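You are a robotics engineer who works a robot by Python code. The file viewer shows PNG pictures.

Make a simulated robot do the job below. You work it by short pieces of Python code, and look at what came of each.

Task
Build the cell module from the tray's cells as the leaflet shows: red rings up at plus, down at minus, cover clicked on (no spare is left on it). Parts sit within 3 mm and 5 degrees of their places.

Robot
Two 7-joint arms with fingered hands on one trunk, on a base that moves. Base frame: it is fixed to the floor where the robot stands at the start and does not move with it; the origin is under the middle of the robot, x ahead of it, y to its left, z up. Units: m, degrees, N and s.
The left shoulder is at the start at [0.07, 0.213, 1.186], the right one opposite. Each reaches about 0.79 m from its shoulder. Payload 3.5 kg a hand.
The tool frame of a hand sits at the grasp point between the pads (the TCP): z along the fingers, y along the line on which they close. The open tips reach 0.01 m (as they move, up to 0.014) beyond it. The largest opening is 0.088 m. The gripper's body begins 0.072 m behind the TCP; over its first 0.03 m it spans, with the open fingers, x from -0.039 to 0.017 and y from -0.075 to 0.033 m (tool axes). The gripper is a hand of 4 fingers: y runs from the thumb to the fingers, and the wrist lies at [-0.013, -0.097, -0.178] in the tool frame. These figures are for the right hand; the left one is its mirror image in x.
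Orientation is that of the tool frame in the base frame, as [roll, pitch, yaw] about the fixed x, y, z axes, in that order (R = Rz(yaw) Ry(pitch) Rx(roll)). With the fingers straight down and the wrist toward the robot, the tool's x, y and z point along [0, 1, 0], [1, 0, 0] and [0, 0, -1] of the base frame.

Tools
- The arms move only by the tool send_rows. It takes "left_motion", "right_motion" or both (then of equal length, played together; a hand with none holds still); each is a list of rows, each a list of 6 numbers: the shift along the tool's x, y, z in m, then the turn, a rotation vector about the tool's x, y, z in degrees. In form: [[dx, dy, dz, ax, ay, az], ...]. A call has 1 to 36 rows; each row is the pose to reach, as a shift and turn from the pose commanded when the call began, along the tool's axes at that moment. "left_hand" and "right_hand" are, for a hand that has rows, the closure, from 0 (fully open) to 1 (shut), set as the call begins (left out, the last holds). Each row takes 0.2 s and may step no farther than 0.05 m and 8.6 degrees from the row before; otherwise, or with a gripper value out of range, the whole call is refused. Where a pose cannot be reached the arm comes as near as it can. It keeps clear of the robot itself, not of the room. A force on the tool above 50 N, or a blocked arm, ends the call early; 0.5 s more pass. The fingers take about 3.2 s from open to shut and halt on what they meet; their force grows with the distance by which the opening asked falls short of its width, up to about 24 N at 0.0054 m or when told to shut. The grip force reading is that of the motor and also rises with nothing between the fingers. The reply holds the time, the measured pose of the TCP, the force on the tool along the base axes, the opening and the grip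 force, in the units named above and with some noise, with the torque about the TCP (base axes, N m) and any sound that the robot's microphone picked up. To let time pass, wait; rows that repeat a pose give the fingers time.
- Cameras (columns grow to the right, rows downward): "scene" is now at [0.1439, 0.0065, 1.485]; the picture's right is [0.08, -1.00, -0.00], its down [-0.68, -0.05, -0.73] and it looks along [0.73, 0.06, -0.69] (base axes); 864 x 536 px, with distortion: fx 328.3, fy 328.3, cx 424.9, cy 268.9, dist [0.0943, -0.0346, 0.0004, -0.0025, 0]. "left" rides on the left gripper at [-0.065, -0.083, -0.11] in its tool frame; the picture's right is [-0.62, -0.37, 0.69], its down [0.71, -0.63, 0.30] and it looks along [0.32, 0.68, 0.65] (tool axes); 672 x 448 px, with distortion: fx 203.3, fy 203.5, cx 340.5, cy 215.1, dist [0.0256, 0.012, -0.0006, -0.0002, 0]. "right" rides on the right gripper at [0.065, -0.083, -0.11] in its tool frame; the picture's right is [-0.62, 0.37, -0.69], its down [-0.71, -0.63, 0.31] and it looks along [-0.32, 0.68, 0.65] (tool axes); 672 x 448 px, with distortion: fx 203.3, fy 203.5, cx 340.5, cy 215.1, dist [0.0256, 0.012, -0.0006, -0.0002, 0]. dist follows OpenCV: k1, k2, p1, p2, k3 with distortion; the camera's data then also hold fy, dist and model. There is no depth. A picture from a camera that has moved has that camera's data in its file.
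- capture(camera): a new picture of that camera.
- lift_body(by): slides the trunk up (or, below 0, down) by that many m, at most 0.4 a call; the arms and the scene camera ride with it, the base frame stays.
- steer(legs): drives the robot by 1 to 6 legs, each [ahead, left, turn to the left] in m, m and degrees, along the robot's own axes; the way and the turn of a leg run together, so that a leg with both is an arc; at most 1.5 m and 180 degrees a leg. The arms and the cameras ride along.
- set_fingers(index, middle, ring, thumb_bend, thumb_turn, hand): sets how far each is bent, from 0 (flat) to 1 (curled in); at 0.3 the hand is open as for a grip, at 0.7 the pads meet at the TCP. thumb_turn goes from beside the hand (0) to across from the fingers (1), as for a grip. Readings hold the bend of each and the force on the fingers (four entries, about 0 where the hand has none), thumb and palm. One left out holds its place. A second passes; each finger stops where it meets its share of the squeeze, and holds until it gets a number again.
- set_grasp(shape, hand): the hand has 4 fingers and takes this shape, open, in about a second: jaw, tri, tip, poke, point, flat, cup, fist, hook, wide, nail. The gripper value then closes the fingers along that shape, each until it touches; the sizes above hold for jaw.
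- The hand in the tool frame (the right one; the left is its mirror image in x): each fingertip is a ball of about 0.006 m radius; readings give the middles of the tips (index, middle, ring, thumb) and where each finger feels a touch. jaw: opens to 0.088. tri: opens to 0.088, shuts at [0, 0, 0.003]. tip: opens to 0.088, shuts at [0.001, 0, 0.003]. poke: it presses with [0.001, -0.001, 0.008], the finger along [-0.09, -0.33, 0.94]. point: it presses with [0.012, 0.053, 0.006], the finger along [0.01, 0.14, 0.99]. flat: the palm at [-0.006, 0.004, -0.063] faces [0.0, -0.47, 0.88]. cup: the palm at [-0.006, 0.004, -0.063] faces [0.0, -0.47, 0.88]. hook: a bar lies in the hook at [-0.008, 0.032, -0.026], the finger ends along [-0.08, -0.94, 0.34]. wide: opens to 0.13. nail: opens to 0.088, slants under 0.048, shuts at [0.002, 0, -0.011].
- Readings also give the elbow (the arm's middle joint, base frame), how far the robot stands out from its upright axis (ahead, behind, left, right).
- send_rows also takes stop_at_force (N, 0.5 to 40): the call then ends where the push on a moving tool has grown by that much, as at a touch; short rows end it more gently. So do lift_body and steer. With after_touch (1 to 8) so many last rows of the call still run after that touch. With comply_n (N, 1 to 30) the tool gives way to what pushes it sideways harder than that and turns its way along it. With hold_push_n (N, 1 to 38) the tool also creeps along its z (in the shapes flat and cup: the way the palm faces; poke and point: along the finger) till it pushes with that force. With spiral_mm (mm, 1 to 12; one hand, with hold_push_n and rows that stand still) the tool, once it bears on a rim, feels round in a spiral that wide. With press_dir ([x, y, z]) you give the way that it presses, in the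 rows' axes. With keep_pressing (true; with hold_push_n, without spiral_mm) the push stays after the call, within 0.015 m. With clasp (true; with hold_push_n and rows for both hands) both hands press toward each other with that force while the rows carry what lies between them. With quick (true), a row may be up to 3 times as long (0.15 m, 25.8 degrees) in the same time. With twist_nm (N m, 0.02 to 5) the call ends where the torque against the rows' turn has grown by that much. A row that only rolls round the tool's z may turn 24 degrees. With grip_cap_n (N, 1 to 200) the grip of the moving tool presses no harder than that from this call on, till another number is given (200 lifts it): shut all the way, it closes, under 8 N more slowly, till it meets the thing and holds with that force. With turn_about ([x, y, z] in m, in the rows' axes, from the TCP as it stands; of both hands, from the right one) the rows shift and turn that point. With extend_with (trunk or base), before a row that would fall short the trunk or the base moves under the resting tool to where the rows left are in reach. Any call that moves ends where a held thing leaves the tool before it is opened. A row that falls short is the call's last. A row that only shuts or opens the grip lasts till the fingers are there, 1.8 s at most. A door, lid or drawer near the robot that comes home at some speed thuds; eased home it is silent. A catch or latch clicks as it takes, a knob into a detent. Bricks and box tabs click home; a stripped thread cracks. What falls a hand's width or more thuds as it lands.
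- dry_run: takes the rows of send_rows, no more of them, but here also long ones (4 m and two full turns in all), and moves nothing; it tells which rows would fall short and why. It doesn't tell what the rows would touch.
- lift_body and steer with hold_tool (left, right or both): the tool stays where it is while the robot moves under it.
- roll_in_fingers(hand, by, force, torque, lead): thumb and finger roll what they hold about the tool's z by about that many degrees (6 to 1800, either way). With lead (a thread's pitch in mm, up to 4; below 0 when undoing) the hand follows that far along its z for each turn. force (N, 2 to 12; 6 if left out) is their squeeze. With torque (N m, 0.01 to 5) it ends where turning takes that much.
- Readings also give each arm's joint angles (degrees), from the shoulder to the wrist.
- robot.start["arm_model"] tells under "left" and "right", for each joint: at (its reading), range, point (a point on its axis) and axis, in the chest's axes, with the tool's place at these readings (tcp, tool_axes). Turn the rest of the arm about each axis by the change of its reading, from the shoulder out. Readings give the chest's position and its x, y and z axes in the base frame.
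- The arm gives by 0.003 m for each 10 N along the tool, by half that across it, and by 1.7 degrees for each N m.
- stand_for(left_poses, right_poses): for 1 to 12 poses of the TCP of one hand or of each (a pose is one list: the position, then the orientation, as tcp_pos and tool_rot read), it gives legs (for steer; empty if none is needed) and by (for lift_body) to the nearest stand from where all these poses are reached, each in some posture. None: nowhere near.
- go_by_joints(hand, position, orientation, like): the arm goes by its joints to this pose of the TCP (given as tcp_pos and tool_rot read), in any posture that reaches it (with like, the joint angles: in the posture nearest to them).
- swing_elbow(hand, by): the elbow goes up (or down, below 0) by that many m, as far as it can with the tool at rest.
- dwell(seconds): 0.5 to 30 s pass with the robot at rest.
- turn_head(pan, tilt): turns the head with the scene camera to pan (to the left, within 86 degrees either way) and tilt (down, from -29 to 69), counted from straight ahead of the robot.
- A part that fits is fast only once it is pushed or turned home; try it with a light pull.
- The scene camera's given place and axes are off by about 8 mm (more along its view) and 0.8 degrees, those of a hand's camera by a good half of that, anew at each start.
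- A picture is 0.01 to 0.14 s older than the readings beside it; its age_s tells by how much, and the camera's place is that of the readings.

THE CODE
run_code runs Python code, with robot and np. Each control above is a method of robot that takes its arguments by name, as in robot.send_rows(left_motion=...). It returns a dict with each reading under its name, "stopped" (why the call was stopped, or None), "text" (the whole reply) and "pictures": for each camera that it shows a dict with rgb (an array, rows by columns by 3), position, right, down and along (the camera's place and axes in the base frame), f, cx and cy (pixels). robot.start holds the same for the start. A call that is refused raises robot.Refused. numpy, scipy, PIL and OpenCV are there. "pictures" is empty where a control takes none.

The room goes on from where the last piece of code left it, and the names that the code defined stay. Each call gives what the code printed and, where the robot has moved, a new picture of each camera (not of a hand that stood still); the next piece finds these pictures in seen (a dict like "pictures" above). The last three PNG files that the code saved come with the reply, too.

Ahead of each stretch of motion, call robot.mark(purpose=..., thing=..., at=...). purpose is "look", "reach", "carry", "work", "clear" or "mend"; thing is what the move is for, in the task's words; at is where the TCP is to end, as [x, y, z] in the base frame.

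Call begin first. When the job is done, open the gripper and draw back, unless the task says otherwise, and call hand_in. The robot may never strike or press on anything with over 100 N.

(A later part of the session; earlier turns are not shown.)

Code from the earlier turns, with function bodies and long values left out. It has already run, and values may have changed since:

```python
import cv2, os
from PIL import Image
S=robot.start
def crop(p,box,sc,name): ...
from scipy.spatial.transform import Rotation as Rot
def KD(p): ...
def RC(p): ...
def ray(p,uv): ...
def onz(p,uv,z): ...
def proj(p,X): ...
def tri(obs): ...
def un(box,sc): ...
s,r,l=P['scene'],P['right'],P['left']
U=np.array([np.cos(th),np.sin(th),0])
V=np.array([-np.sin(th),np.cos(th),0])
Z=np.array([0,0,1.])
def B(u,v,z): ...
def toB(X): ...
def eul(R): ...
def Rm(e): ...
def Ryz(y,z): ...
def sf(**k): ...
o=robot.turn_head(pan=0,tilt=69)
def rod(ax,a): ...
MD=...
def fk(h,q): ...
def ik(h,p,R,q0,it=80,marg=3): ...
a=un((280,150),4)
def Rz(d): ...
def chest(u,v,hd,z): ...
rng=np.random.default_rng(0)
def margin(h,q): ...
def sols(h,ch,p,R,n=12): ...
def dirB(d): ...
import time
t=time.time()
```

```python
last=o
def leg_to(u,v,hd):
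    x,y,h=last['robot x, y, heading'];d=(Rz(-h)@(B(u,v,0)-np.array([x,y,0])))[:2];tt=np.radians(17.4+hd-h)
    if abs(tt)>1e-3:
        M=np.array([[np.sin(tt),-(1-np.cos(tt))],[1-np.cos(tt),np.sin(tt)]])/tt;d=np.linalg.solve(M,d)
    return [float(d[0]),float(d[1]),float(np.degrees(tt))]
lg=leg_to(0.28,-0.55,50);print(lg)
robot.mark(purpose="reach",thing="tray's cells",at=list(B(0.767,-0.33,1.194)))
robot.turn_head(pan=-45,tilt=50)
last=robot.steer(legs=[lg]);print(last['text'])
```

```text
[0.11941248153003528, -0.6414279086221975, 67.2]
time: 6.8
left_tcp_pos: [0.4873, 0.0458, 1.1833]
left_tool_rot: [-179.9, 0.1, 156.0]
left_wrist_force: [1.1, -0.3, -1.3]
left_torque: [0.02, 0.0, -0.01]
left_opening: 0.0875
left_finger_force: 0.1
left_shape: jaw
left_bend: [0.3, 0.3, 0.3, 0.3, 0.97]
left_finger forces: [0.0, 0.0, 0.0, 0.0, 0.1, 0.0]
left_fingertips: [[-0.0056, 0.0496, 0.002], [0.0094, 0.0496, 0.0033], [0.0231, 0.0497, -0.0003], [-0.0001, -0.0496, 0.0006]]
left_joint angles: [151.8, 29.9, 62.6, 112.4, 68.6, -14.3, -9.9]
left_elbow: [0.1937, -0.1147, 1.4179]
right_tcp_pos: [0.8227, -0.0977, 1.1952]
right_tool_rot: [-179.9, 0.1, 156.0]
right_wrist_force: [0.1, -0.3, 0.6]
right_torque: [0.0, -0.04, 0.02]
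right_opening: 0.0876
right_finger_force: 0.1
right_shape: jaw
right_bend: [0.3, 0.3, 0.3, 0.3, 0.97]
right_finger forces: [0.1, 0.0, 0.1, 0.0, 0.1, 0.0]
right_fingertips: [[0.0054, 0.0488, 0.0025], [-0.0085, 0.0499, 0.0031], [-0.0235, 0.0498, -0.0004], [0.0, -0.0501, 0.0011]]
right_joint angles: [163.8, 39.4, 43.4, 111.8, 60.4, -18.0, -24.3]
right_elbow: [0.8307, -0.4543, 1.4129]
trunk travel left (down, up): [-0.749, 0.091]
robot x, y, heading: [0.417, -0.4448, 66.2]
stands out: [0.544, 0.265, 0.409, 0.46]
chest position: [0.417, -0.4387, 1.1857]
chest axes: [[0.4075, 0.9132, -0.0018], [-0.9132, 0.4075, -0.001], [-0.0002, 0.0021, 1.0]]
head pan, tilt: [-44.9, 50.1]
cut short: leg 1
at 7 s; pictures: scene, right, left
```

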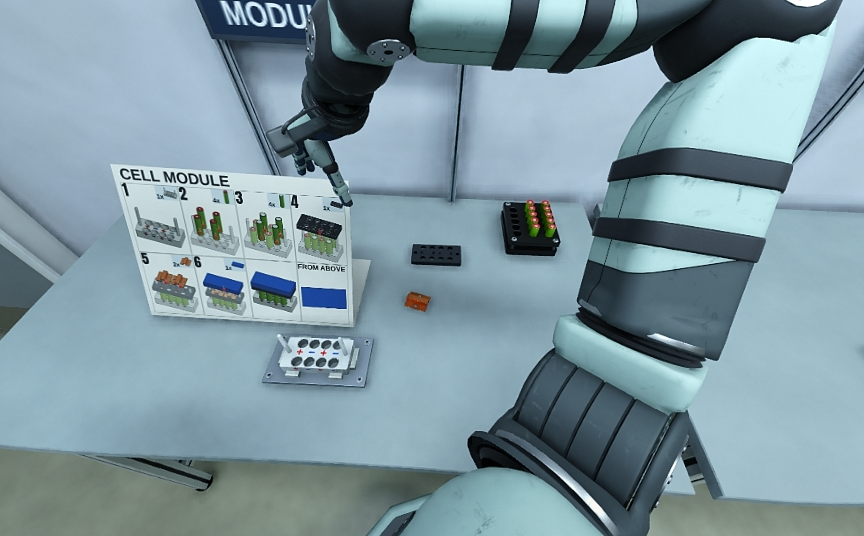

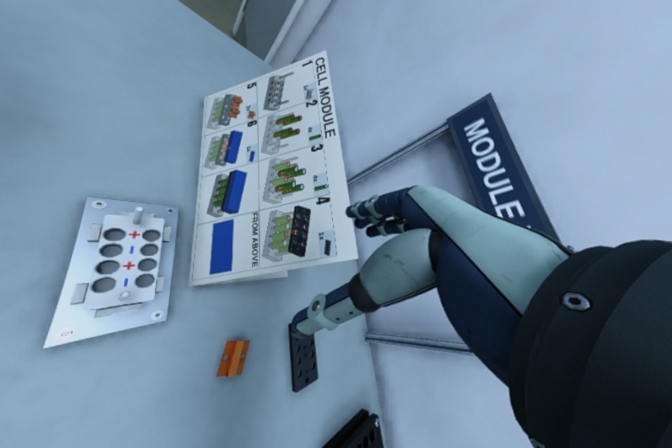

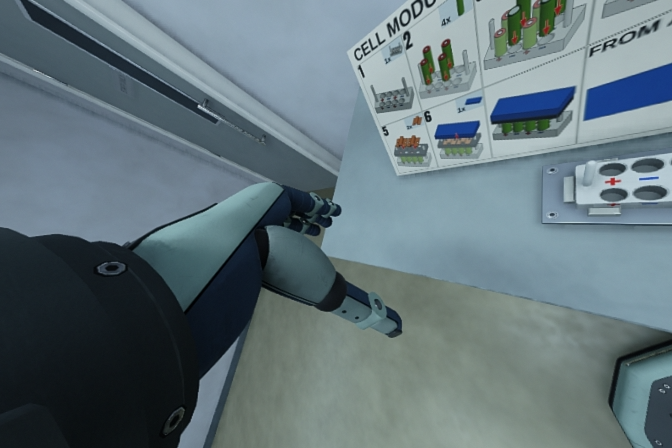

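```python
print(last['stopped'],[k for k in last.keys()][-6:], last.get('cut short'))
P1=dict(seen)
crop(P1['scene'],(105,155,385,395),5,'a.png')
im=Image.fromarray(P1['right']['rgb']).crop((180,45,365,295)).rotate(90,expand=True);im.resize((im.width*6,im.height*6),Image.LANCZOS).save('b.png')
crop(P1['left'],(345,0,600,180),6,'c.png')
print(toB(last['chest position']))
```

```text
None ['stands out', 'chest position', 'chest axes', 'head pan, tilt', 'cut short', 'pictures'] leg 1
[ 0.2667 -0.5433  1.1857]
at 7 s; pictures: a.png, b.png, c.png
```

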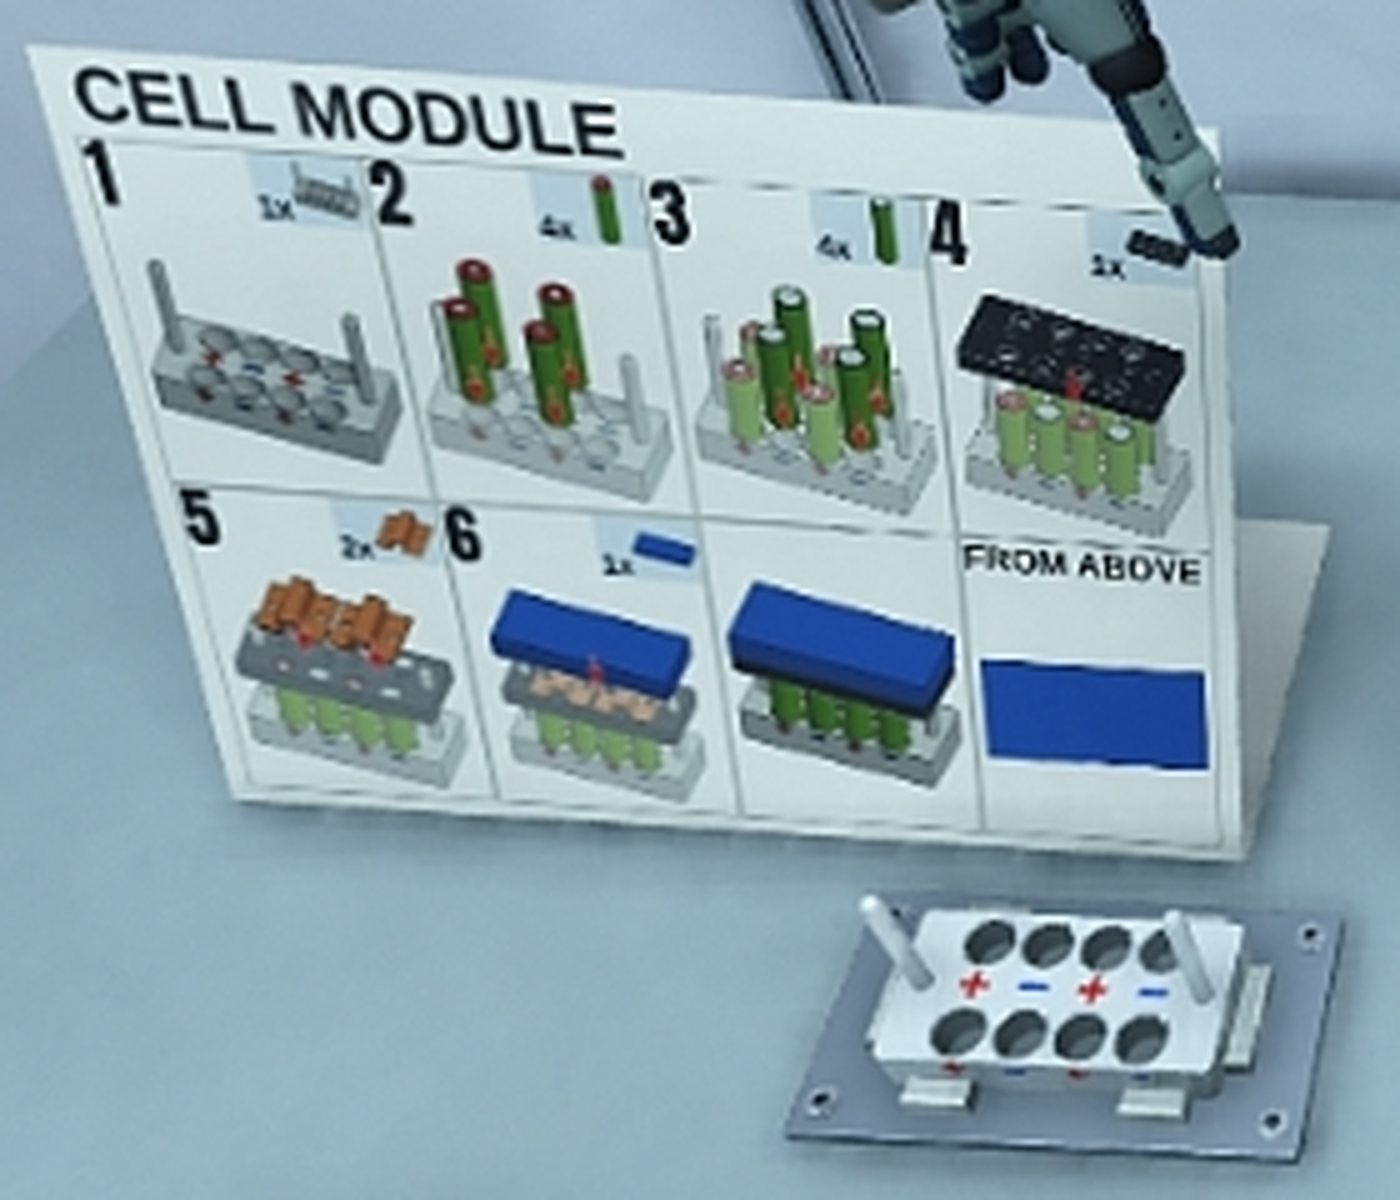

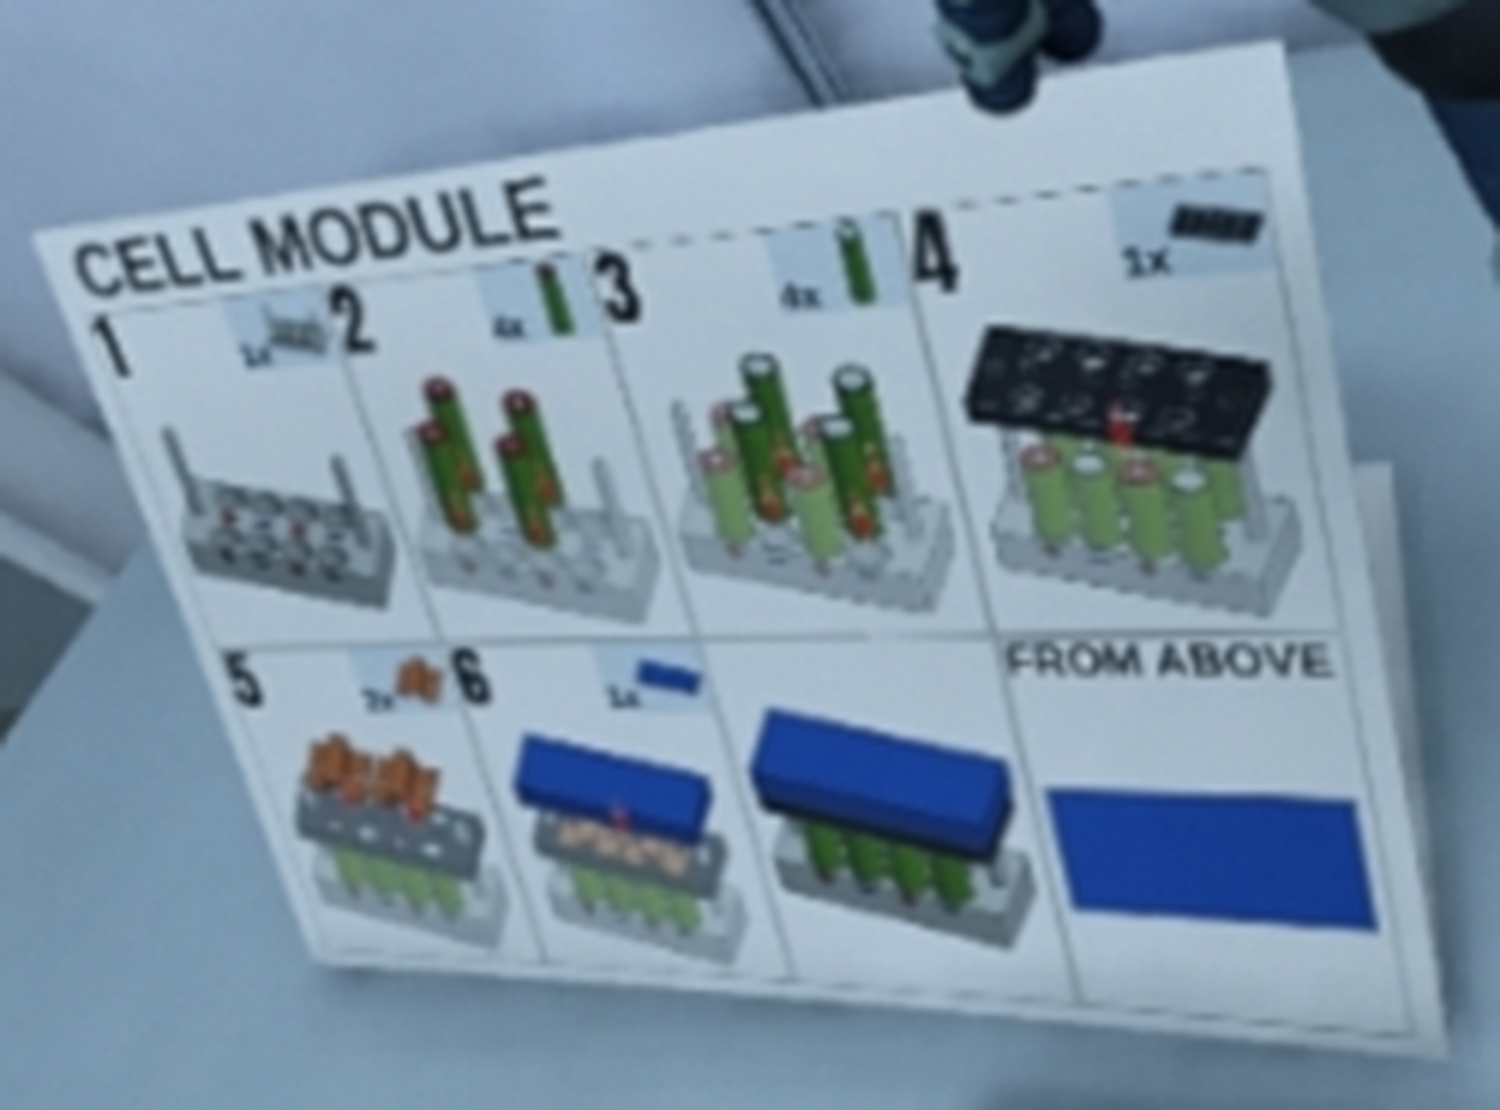

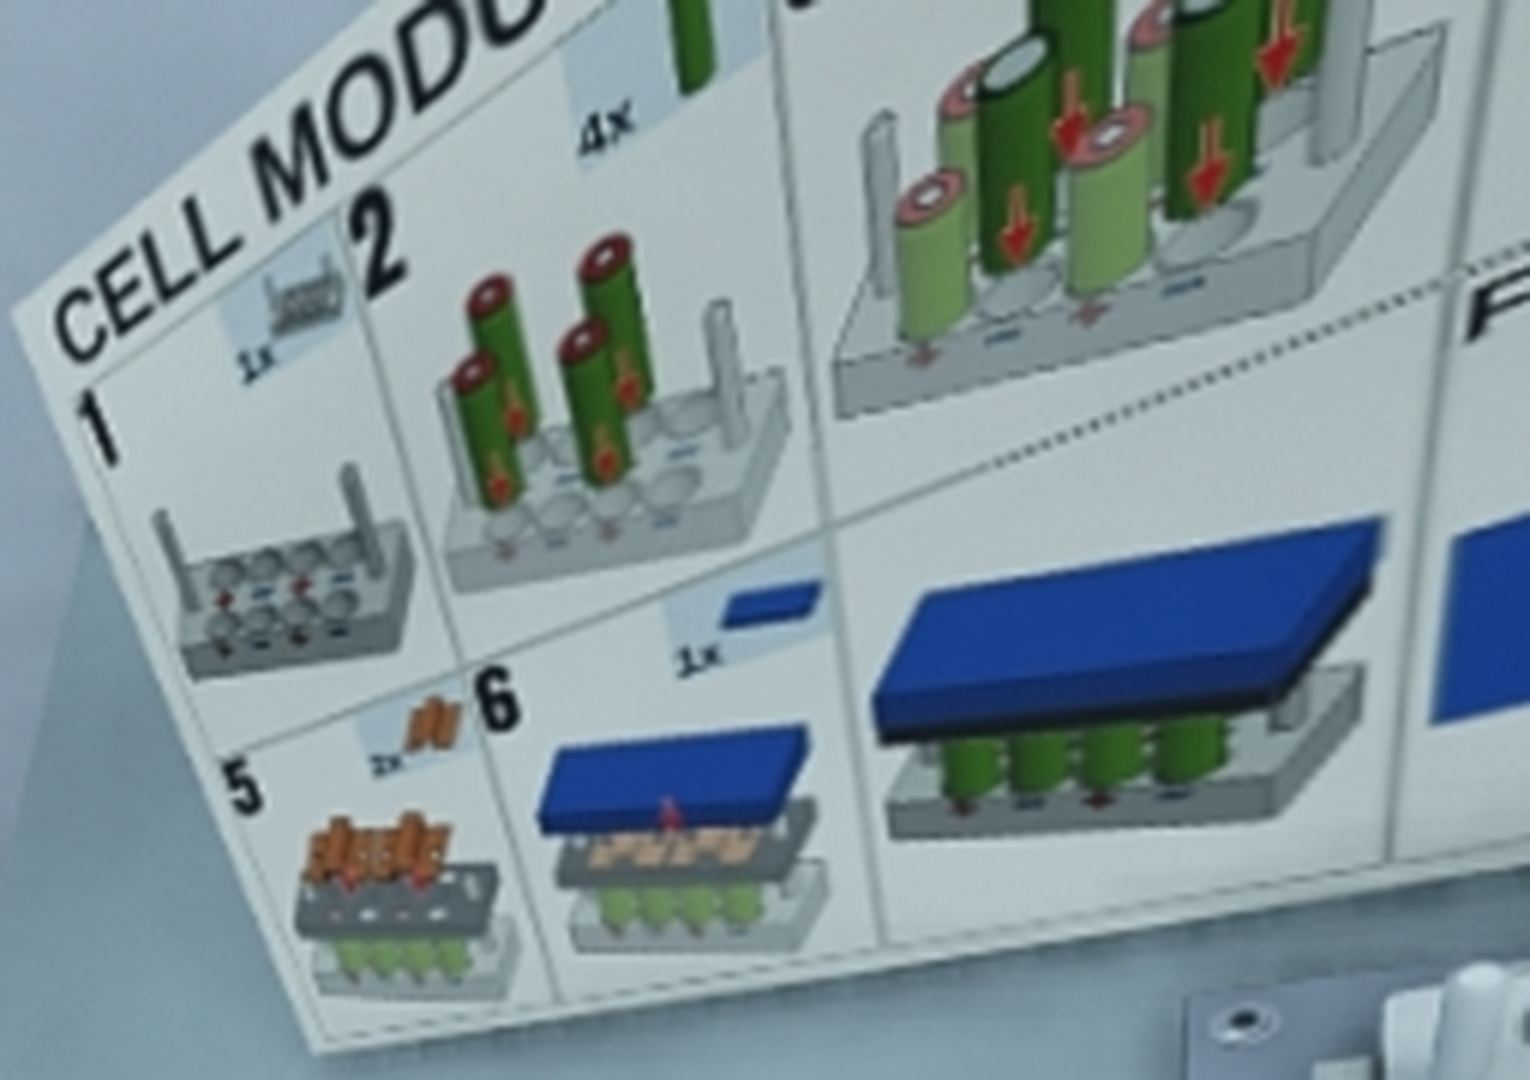

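```python
from scipy.interpolate import PchipInterpolator
from scipy.spatial.transform import Slerp
def pose(h,o=None):
    o=o or last;return np.array(o[h+'_tcp_pos'],float),Rm(o[h+'_tool_rot'])
def dense(p0,R0,wps,blend=0.35,M=400):
    ps=[p0]+[np.array(w[0],float) for w in wps];Rs=[R0]+[w[1] for w in wps]
    L=[max(np.linalg.norm(ps[i+1]-ps[i])/0.05,np.degrees(Rot.from_matrix(Rs[i+1]@Rs[i].T).magnitude())/8.6,1e-3) for i in range(len(wps))]
    t=np.r_[0,np.cumsum(np.sqrt(L))];tt=np.linspace(0,t[-1],M)
    Pp=PchipInterpolator(t,np.array(ps))(tt)
    qs=Rot.from_matrix(np.array(Rs)).as_quat()
    for i in range(1,len(qs)):
        if qs[i]@qs[i-1]<0:qs[i]*=-1
    RR=Rot.from_quat(PchipInterpolator(t,qs)(tt))
    return Pp,RR
def plan(h,wps,dp=0.04,da=7.8,n=None,start=None):
    p0,R0=start or pose(h);Pp,RR=dense(p0,R0,wps)
    ds=np.maximum(np.linalg.norm(np.diff(Pp,axis=0),axis=1)/dp,np.degrees((RR[1:]*RR[:-1].inv()).magnitude())/da)+1e-9
    sc=np.r_[0,np.cumsum(ds)]
    def prof(n):
        w=np.ones(n)
        if n>=3:w[0]=0.5;w[-1]=0.35
        if n>=6:w[-2]=0.7
        return w
    if n is None:
        n=1
        while prof(n).sum()<sc[-1]:n+=1
    w=prof(n);sk=np.cumsum(w)/w.sum()*sc[-1];idx=np.interp(sk,sc,np.arange(len(sc)))
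    pk=np.array([np.interp(idx,np.arange(len(sc)),Pp[:,j]) for j in range(3)]).T;Rk=Slerp(np.arange(len(sc)),RR)(np.clip(idx,0,len(sc)-1))
    return [[float(x) for x in np.r_[R0.T@(p-p0),Rot.from_matrix(R0.T@R).as_rotvec(degrees=True)]] for p,R in zip(pk,Rk.as_matrix())]
def rows_for(right=None,left=None,dp=0.04,da=7.8,n=None):
    W={h:w for h,w in (('right',right),('left',left)) if w}
    n=n or max(len(plan(h,w,dp,da)) for h,w in W.items())
    return {h+'_motion':plan(h,w,dp,da,n) for h,w in W.items()}
def rep(hs=('right','left'),o=None):
    o=o or last
    std=set(S.keys())
    print('t',o['time'],'stopped',o['stopped'],{k:o[k] for k in o if k not in std},'chest',toB(o['chest position']))
    for h in hs:
        p,R=pose(h,o);print(' ',h,toB(p),'y',toB(R[:,1]),'z',toB(R[:,2]),'F',np.round(toB(o[h+'_wrist_force']),1),'open',o[h+'_opening'],'ff',o[h+'_finger forces'],'\n    q',o[h+'_joint angles'],'elb',toB(o[h+'_elbow']))
def go(right=None,left=None,dp=0.04,da=7.8,n=None,quiet=False,**k):
    global last
    rw=rows_for(right,left,dp,da,n);last=robot.send_rows(**rw,**k)
    if not quiet:rep([h for h in ('right','left') if h+'_motion' in rw])
    return last
def dry(right=None,left=None,dp=0.04,da=7.8):
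    rw=rows_for(right,left,dp,da);print([len(v) for v in rw.values()],robot.dry_run(**rw)['text'])
CAM={'right':(np.array([0.065,-0.083,-0.11]),),'left':(np.array([-0.065,-0.083,-0.11]),)}
for h in CAM:
    p,R=pose(h,S);pp=S['pictures'][h];CAM[h]=(R.T@(pp['position']-p),R.T@RC(pp));print(CAM[h])
def virt(h,p,R):
    d=dict(S['pictures'][h]);Rc=R@CAM[h][1];d.update(position=p+R@CAM[h][0],right=Rc[:,0],down=Rc[:,1],along=Rc[:,2]);return d
RT=Ryz(-V,-Z)
for pos in (B(.72,-.4,1.08),B(.75,-.5,1.05),B(.8,-.6,1.05)):
    print(proj(virt('right',pos,RT),[B(.3,-.545,.83),B(.3,-.545,1.0),B(1.06,-.76,.9),B(.665,-.286,.87)]))
dry(right=[(B(.74,-.42,1.08),RT)])
```

```text
(array([ 0.0646, -0.0826, -0.1121]), array([[-0.6206, -0.7146, -0.3229],
       [ 0.3689, -0.6295,  0.6839],
       [-0.6919,  0.3053,  0.6543]]))
(array([-0.0652, -0.0818, -0.11  ]), array([[-0.6196,  0.7136,  0.3267],
       [-0.3662, -0.6311,  0.6838],
       [ 0.6942,  0.3042,  0.6523]]))
[[390.7024 332.5467]
 [460.0033 339.3623]
 [230.0604  11.4993]
 [190.0219 406.259 ]]
[[400.9961 387.3986]
 [492.3988 416.4627]
 [204.2513  10.3948]
 [ 46.9157 733.6287]]
[[  407.8647   466.483 ]
 [  529.6451   546.9464]
 [  174.6999    49.6812]
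 [-1467.8097  4387.7283]]
[20] every row is in reach
right fingertips at the last pose, as now bent (base frame): [[0.852, -0.225, 1.078], [0.839, -0.23, 1.077], [0.826, -0.235, 1.08], [0.818, -0.132, 1.079]]
at 7 s; pictures: scene
```

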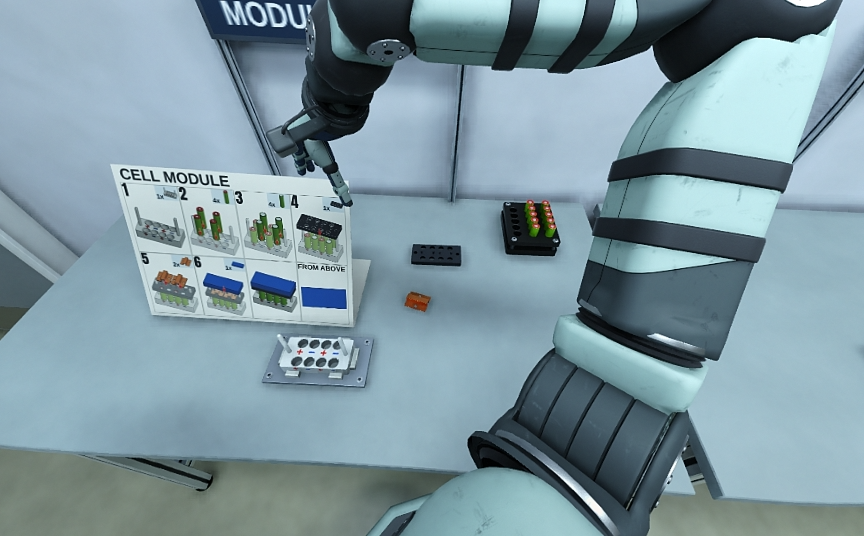

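```python
VIEWS={}
def snap(cam,name=None,n=3):
    global last
    os_=[robot.capture(camera=cam) for i in range(n)]
    ps=[o['pictures'][cam] for o in os_];d=dict(ps[-1])
    d['rgb']=np.mean([p['rgb'] for p in ps],axis=0).round().astype(np.uint8)
    for k in ('position','right','down','along'): d[k]=np.mean([p[k] for p in ps],axis=0)
    d['cam']=cam;d['sd']=np.std([p['position'] for p in ps],axis=0);d['os']=[{k:v for k,v in o.items() if k!='pictures'} for o in os_]
    if name:VIEWS[name]=d
    return d
for c_ in ('scene','right','left'):
    d=snap(c_,c_[0]+'1');print(d['sd'],d['os'][0]['text'][:300])
    VIEWS[c_[0]+'0']=dict(S['pictures'][c_],cam=c_)
for h in CAM:
    p,R=pose(h);print(R.T@(VIEWS[h[0]+'1']['position']-p))
robot.mark(purpose="reach",thing="cell in the tray",at=list(B(.74,-.44,1.08)))
go(right=[(B(.74,-.44,1.08),RT)])
```

```text
[0. 0. 0.] taken
[0. 0. 0.] taken
[0. 0. 0.] taken
[ 0.0647 -0.0822 -0.1113]
[-0.0656 -0.0824 -0.111 ]
t 11.8 stopped None {"right joints allow a turn about the tool's z of": [90.0, -330.0]} chest [ 0.2687 -0.5441  1.1863]
  right [ 0.7409 -0.4411  1.0797] y [ 0.0035 -1.      0.0035] z [ 0.     -0.0035 -1.    ] F [-0.5 -0.4  0.5] open 0.0876 ff [0.0, 0.1, 0.0, 0.0, 0.0, 0.0] 
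    q [147.5, 0.1, 13.9, 102.8, 68.8, -64.4, 93.1] elb [ 0.5871 -0.494   1.421 ]
at 12 s; pictures: scene, right
```

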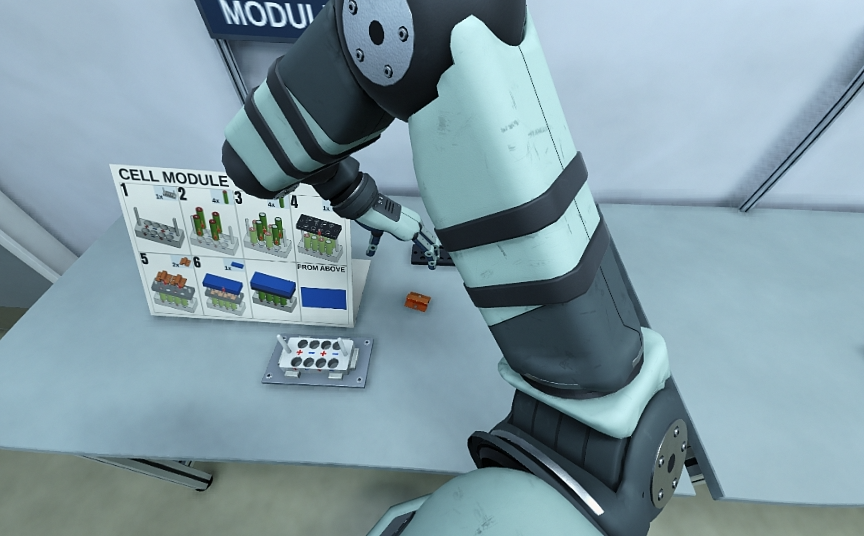

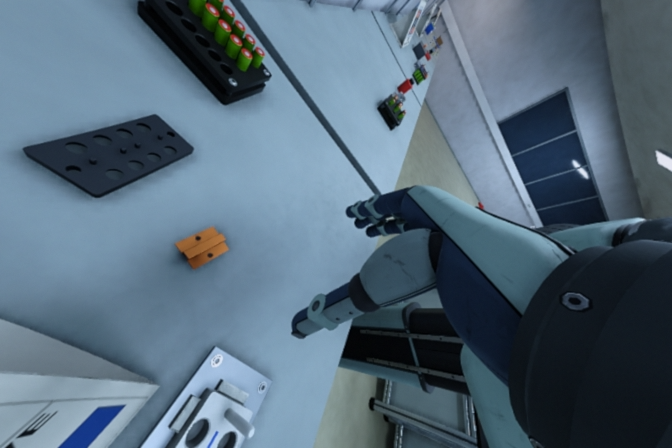

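```python
d=snap('right','r2');snap('scene','s2')
def draw(p,box,sc,name,lines=(),pts=(),gam=1):
    rgb=(255*(p['rgb']/255.)**gam).astype(np.uint8)
    im=np.array(Image.fromarray(rgb).crop(box).resize((int((box[2]-box[0])*sc),int((box[3]-box[1])*sc)),Image.BICUBIC))
    f=lambda X:np.clip(((proj(p,X)-np.array(box[:2])+.5)*sc-.5),-1e4,1e4)
    for L in lines: cv2.polylines(im,[np.round(f(L)*16).astype(np.int32)],False,(255,0,255),1,cv2.LINE_AA,4)
    if len(pts):
        for q in f(np.array(pts)): cv2.drawMarker(im,tuple(int(round(x)) for x in q),(255,255,0),cv2.MARKER_CROSS,9,1)
    Image.fromarray(im).save(name)
def circ(c,r,n=Z,k=40):
    n=np.array(n)/np.linalg.norm(n);a=np.cross(n,[.3,.5,.81]);a/=np.linalg.norm(a);b=np.cross(n,a);t=np.linspace(0,2*np.pi,k)[:,None];return c+r*(np.cos(t)*a+np.sin(t)*b)
c0=np.array(last['chest position'])*[1,1,0]
draw(d,(300,270,560,448),5,'a.png',[circ(c0+z*Z,0.1) for z in (0.6,0.83,1.0)],gam=.6)
draw(d,(10,0,290,280),5,'b.png',gam=.7)
```

```text
at 12 s; pictures: a.png, b.png
```

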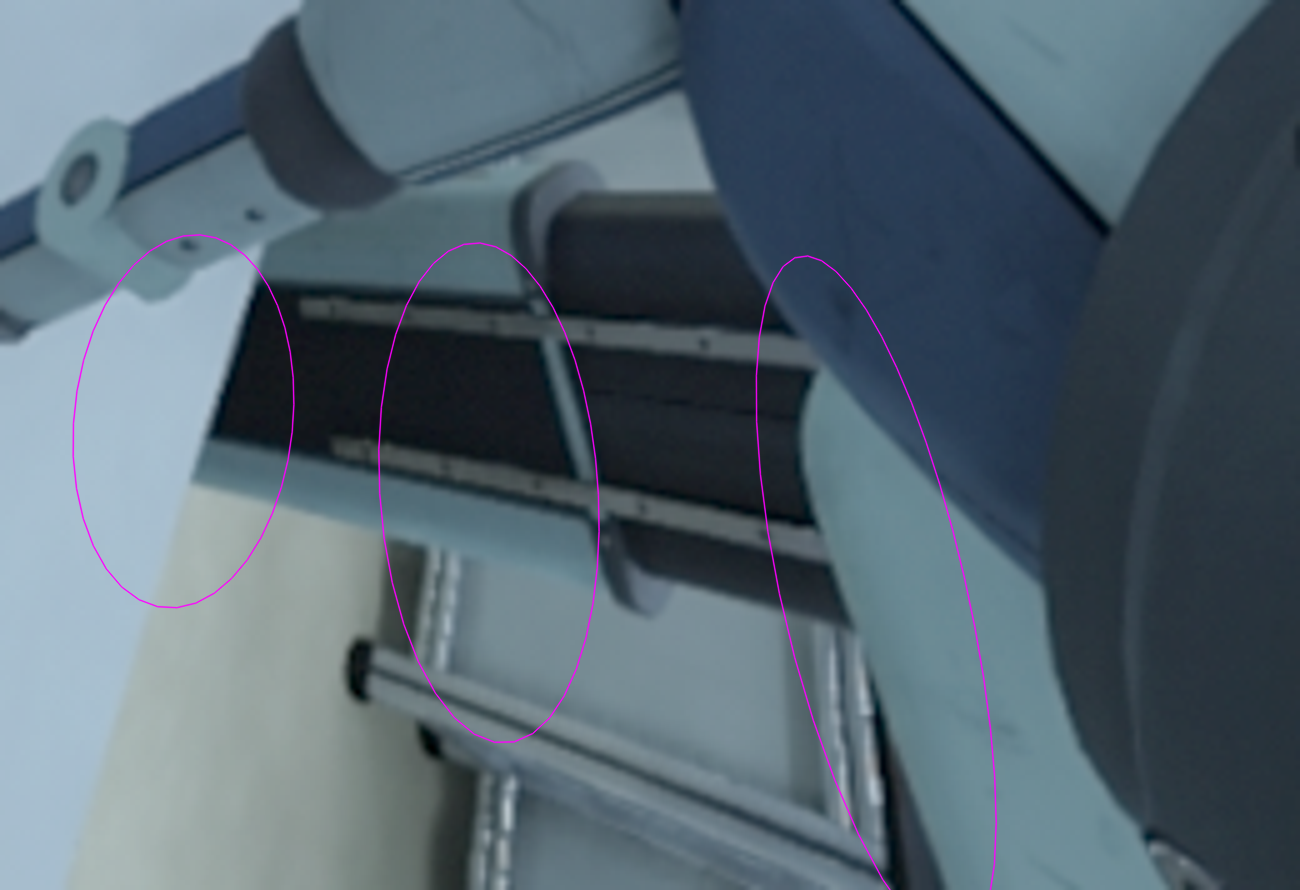

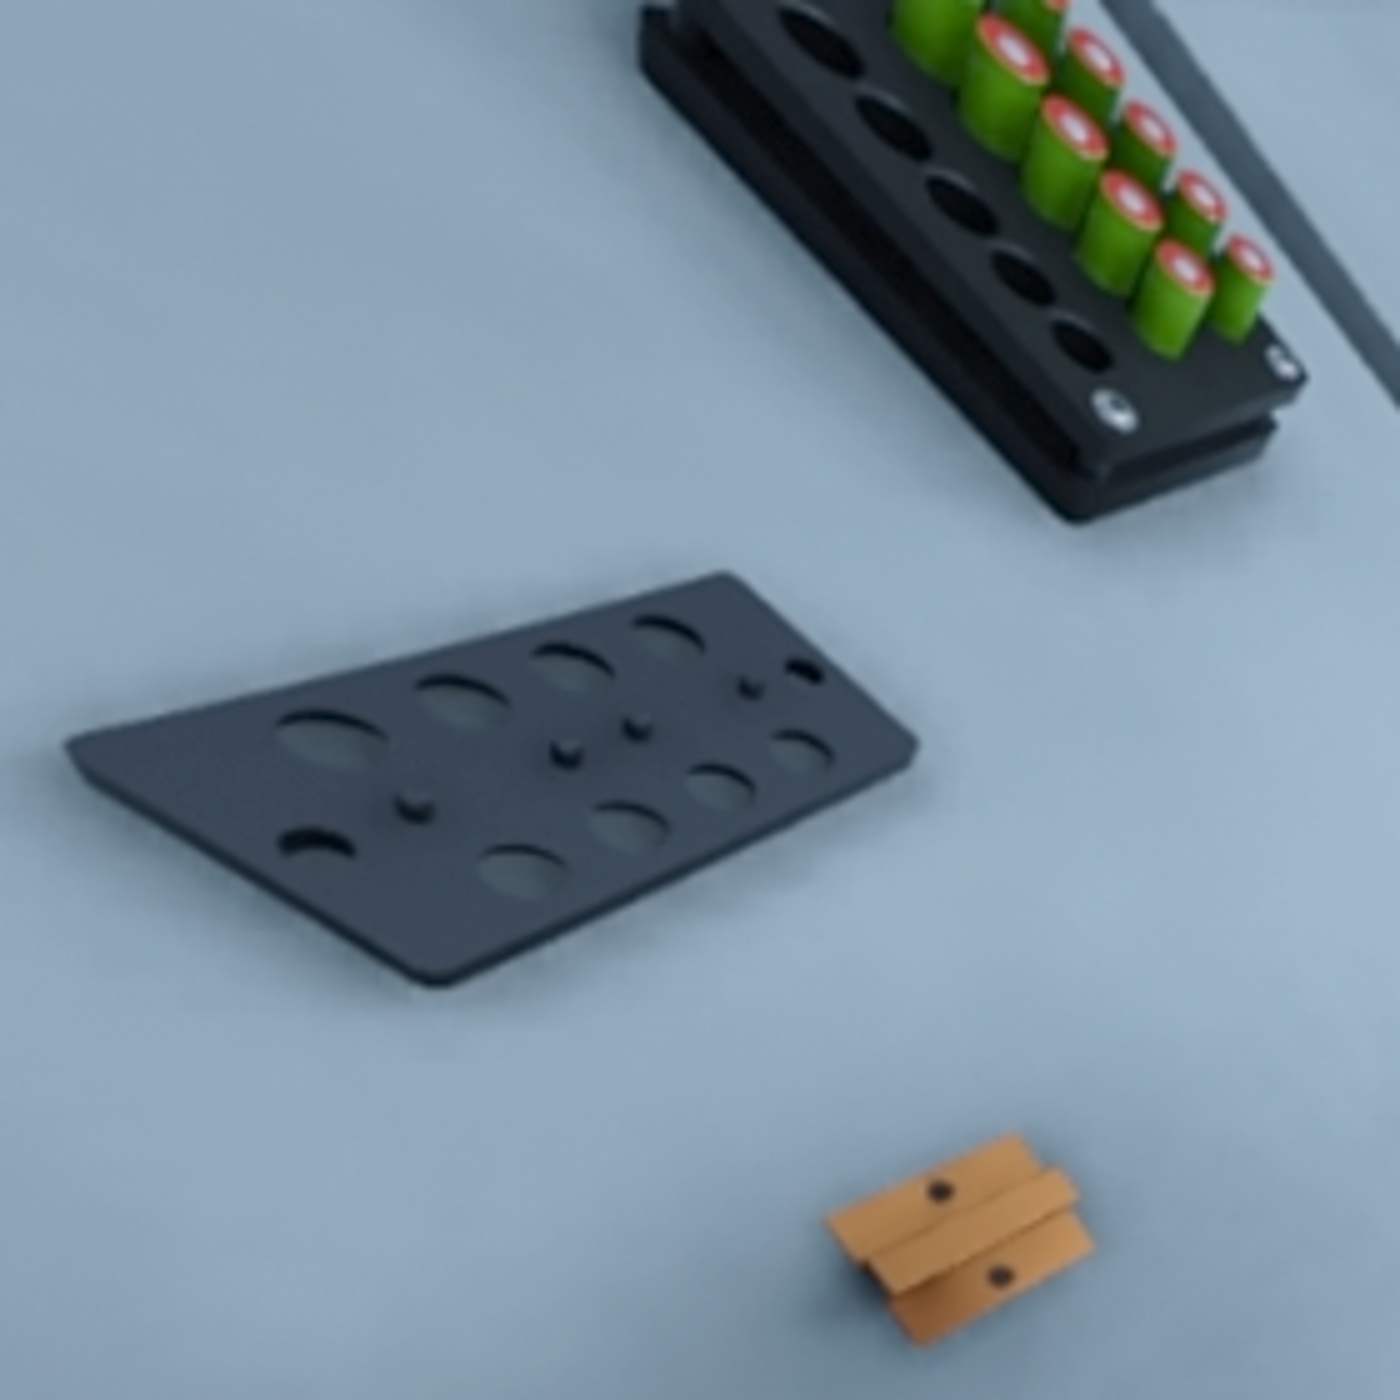

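```python
lg=leg_to(0.36,-0.555,51);print(lg)
robot.mark(purpose="reach",thing="cell in the tray",at=list(B(.835,-.44,1.08)))
last=robot.steer(legs=[lg]);rep();print(last['robot x, y, heading'])
```

```text
[0.05689936780311331, -0.07633558712350388, 2.3000000000000114]
t 13.5 stopped None {} chest [ 0.3663 -0.5506  1.1856]
  right [ 0.8337 -0.4299  1.0805] y [ 0.0401 -0.9992  0.0035] z [-0.0033 -0.0036 -1.    ] F [-0.1  0.3 -0.1] open 0.0876 ff [0.0, 0.1, 0.0, 0.0, 0.0, 0.0] 
    q [147.7, 0.1, 14.0, 103.0, 68.9, -64.5, 93.1] elb [ 0.6843 -0.4906  1.4223]
  left [ 0.5607 -0.1019  1.1853] y [ 0.632   0.7749 -0.0017] z [-0.0025 -0.0002 -1.    ] F [ 0.5 -0.3 -0.4] open 0.0875 ff [0.0, 0.0, 0.1, 0.1, 0.0, 0.0] 
    q [151.9, 29.9, 62.6, 112.6, 68.7, -14.3, -9.8] elb [ 0.2346 -0.1788  1.4149]
[0.5114, -0.4192, 68.3]
at 14 s; pictures: scene, right, left
```

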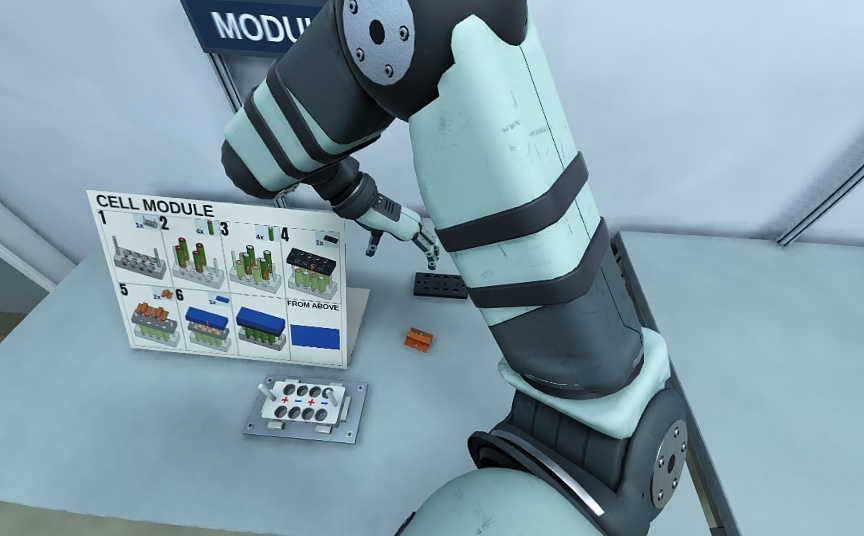

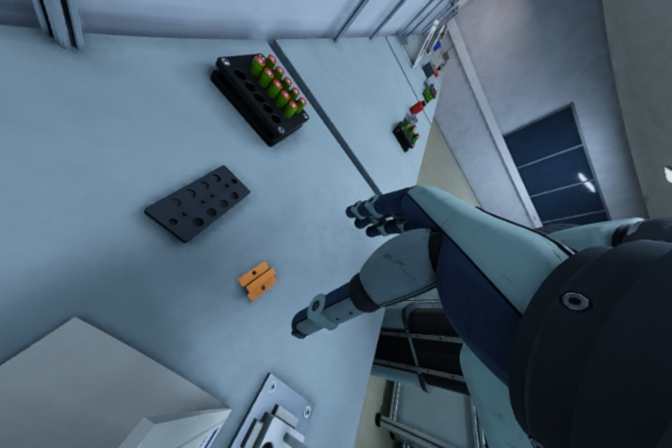

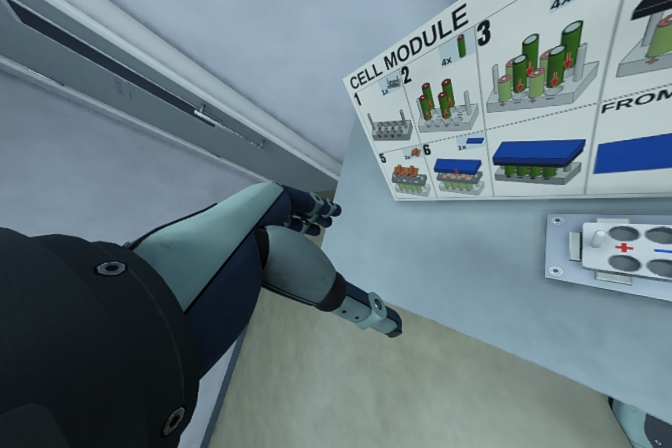

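```python
for c_ in ('scene','right','left'): snap(c_,c_[0]+'3')
robot.mark(purpose="reach",thing="cell in the tray",at=list(B(1.01,-.745,.95)))
last=robot.set_grasp(shape='tri',hand='right');print(last['right_fingertips'],last['right_bend'])
draw(VIEWS['r3'],(200,40,320,155),10,'a.png',gam=.8)
draw(VIEWS['s1'],(495,190,570,260),14,'b.png',gam=.8)
```

```text
[[0.0074, 0.0486, 0.0022], [-0.0077, 0.05, 0.0032], [-0.0206, -0.0061, -0.0413], [0.0, -0.0501, 0.0011]] [0.31, 0.3, 0.92, 0.3, 0.97]
at 14 s; pictures: scene, a.png, b.png
```

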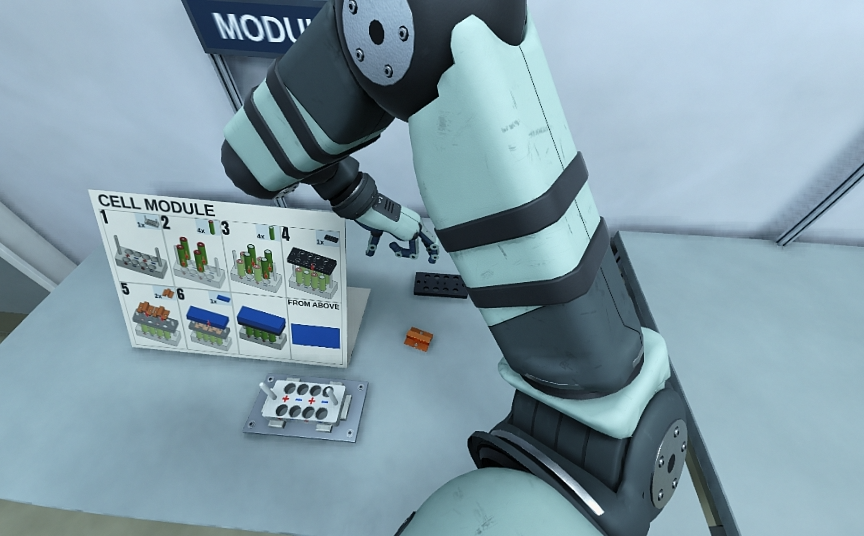

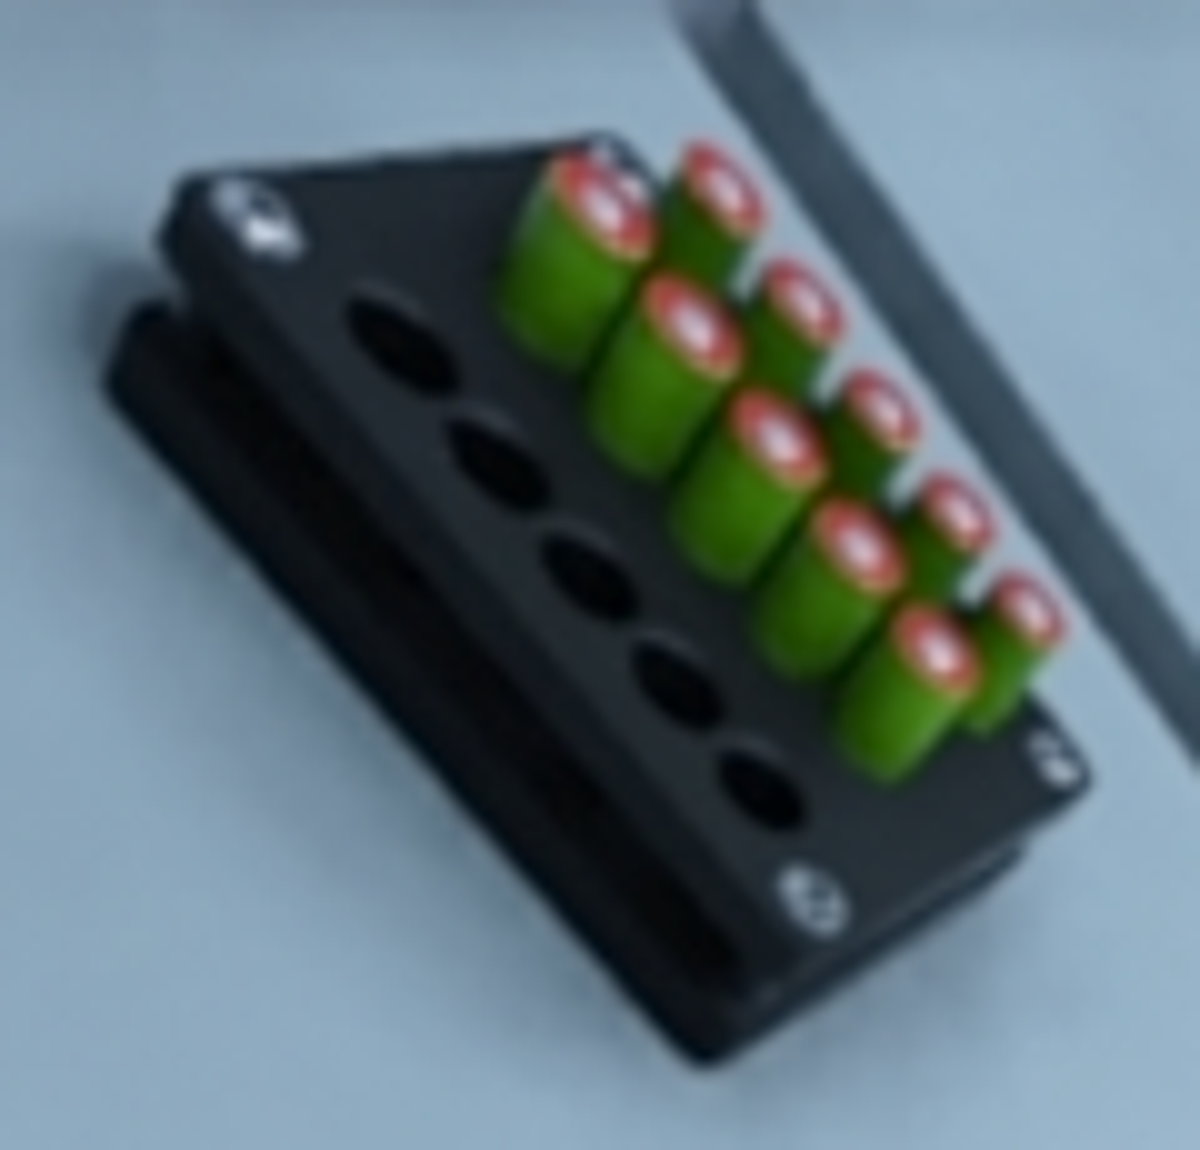

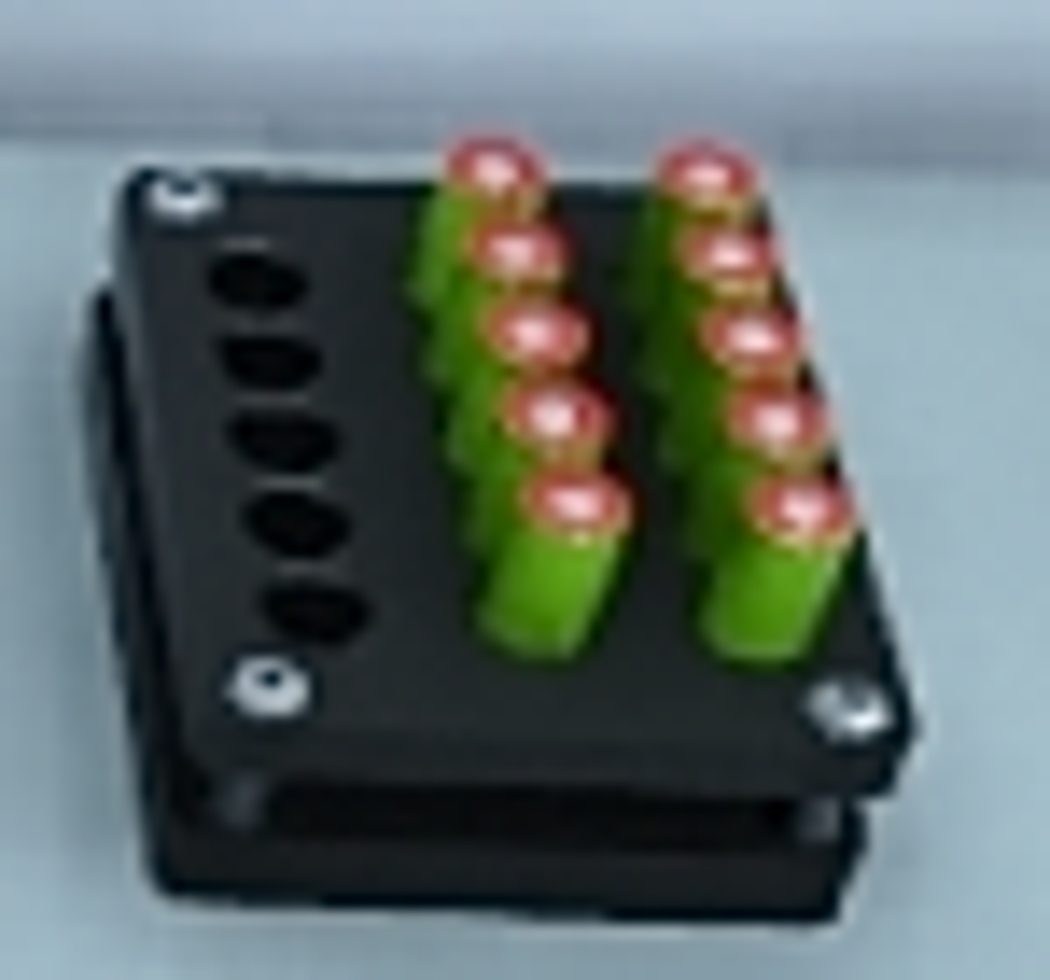

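```python
a=un((200,40),10);b=un((495,190),14);c=un((10,0),5)
OBS={}
def add(v,names,pts,f):
    for n,q in zip(names,pts):
        if q is not None: OBS.setdefault(n,{})[v]=np.array(f(*q))
TN=['A%d'%i for i in range(5)]+['B%d'%i for i in range(5)]
add('r3',TN,[(935,651),(858,549),(777,441),(693,326),(603,206),(1030,612),(958,514),(882,412),(805,303),(723,189)],a)
add('s1',TN,[(576,503),(554,416),(535,333),(517,251),(494,172),(802,510),(778,423),(751,339),(730,256),(706,176)],b)
add('r2',TN,[(1184,267),(1131,200),(1074,129),(1012,52),None,(1249,259),(1200,197),(1150,130),(1096,58),None],c)
add('s0',TN,[(637,331),(592,291),(548,252),(505,213),(462,177),(762,310),(715,271),(670,234),(627,198),(583,162)],un((520,160),12))
for n in TN:
    X,e=tri([(VIEWS[v],uv) for v,uv in OBS[n].items()]);print(n,toB(X),np.ravel(e))
dry(right=[(B(1.01,-.745,.96),RT),(B(1.01,-.745,.9),RT),(B(1.09,-.785,.9),RT),(B(1.11,-.745,.9),RT)])
```

```text
A0 [ 0.997  -0.7329  0.9222] [ 0.3 -1.1 -0.2  1.   0.9 -0.7 -0.8  0.3]
A1 [ 1.019  -0.7321  0.9225] [ 0.3 -1.2 -0.2  1.1  1.  -0.8 -0.8  0.4]
A2 [ 1.0414 -0.7317  0.9224] [ 0.3 -1.3 -0.3  1.   1.  -1.1 -0.7  0.5]
A3 [ 1.0639 -0.7313  0.9225] [ 0.1 -1.4 -0.4  1.   1.1 -1.5 -0.6  0.6]
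A4 [ 1.0853 -0.7301  0.9243] [ 0.7 -1.6 -0.2  0.7 -0.4  0.3]
B0 [ 0.9978 -0.7708  0.9218] [ 0.2 -1.3 -0.3  1.   1.2 -0.9 -0.8  0.6]
B1 [ 1.0204 -0.7705  0.9215] [ 0.1 -1.4 -0.4  1.1  1.3 -1.2 -0.8  0.7]
B2 [ 1.0427 -0.7699  0.9215] [ 0.2 -1.4 -0.3  1.1  1.1 -1.2 -0.8  0.6]
B3 [ 1.0655 -0.7701  0.9213] [ 0.2 -1.4 -0.3  1.2  1.1 -1.3 -0.8  0.6]
B4 [ 1.0873 -0.7692  0.9229] [ 0.8 -1.6 -0.1  0.9 -0.5  0.2]
[17] every row is in reach
right fingertips at the last pose, as now bent (base frame): [[1.304, -0.422, 0.898], [1.291, -0.427, 0.897], [1.26, -0.378, 0.942], [1.267, -0.33, 0.899]]
at 14 s; pictures: scene
```

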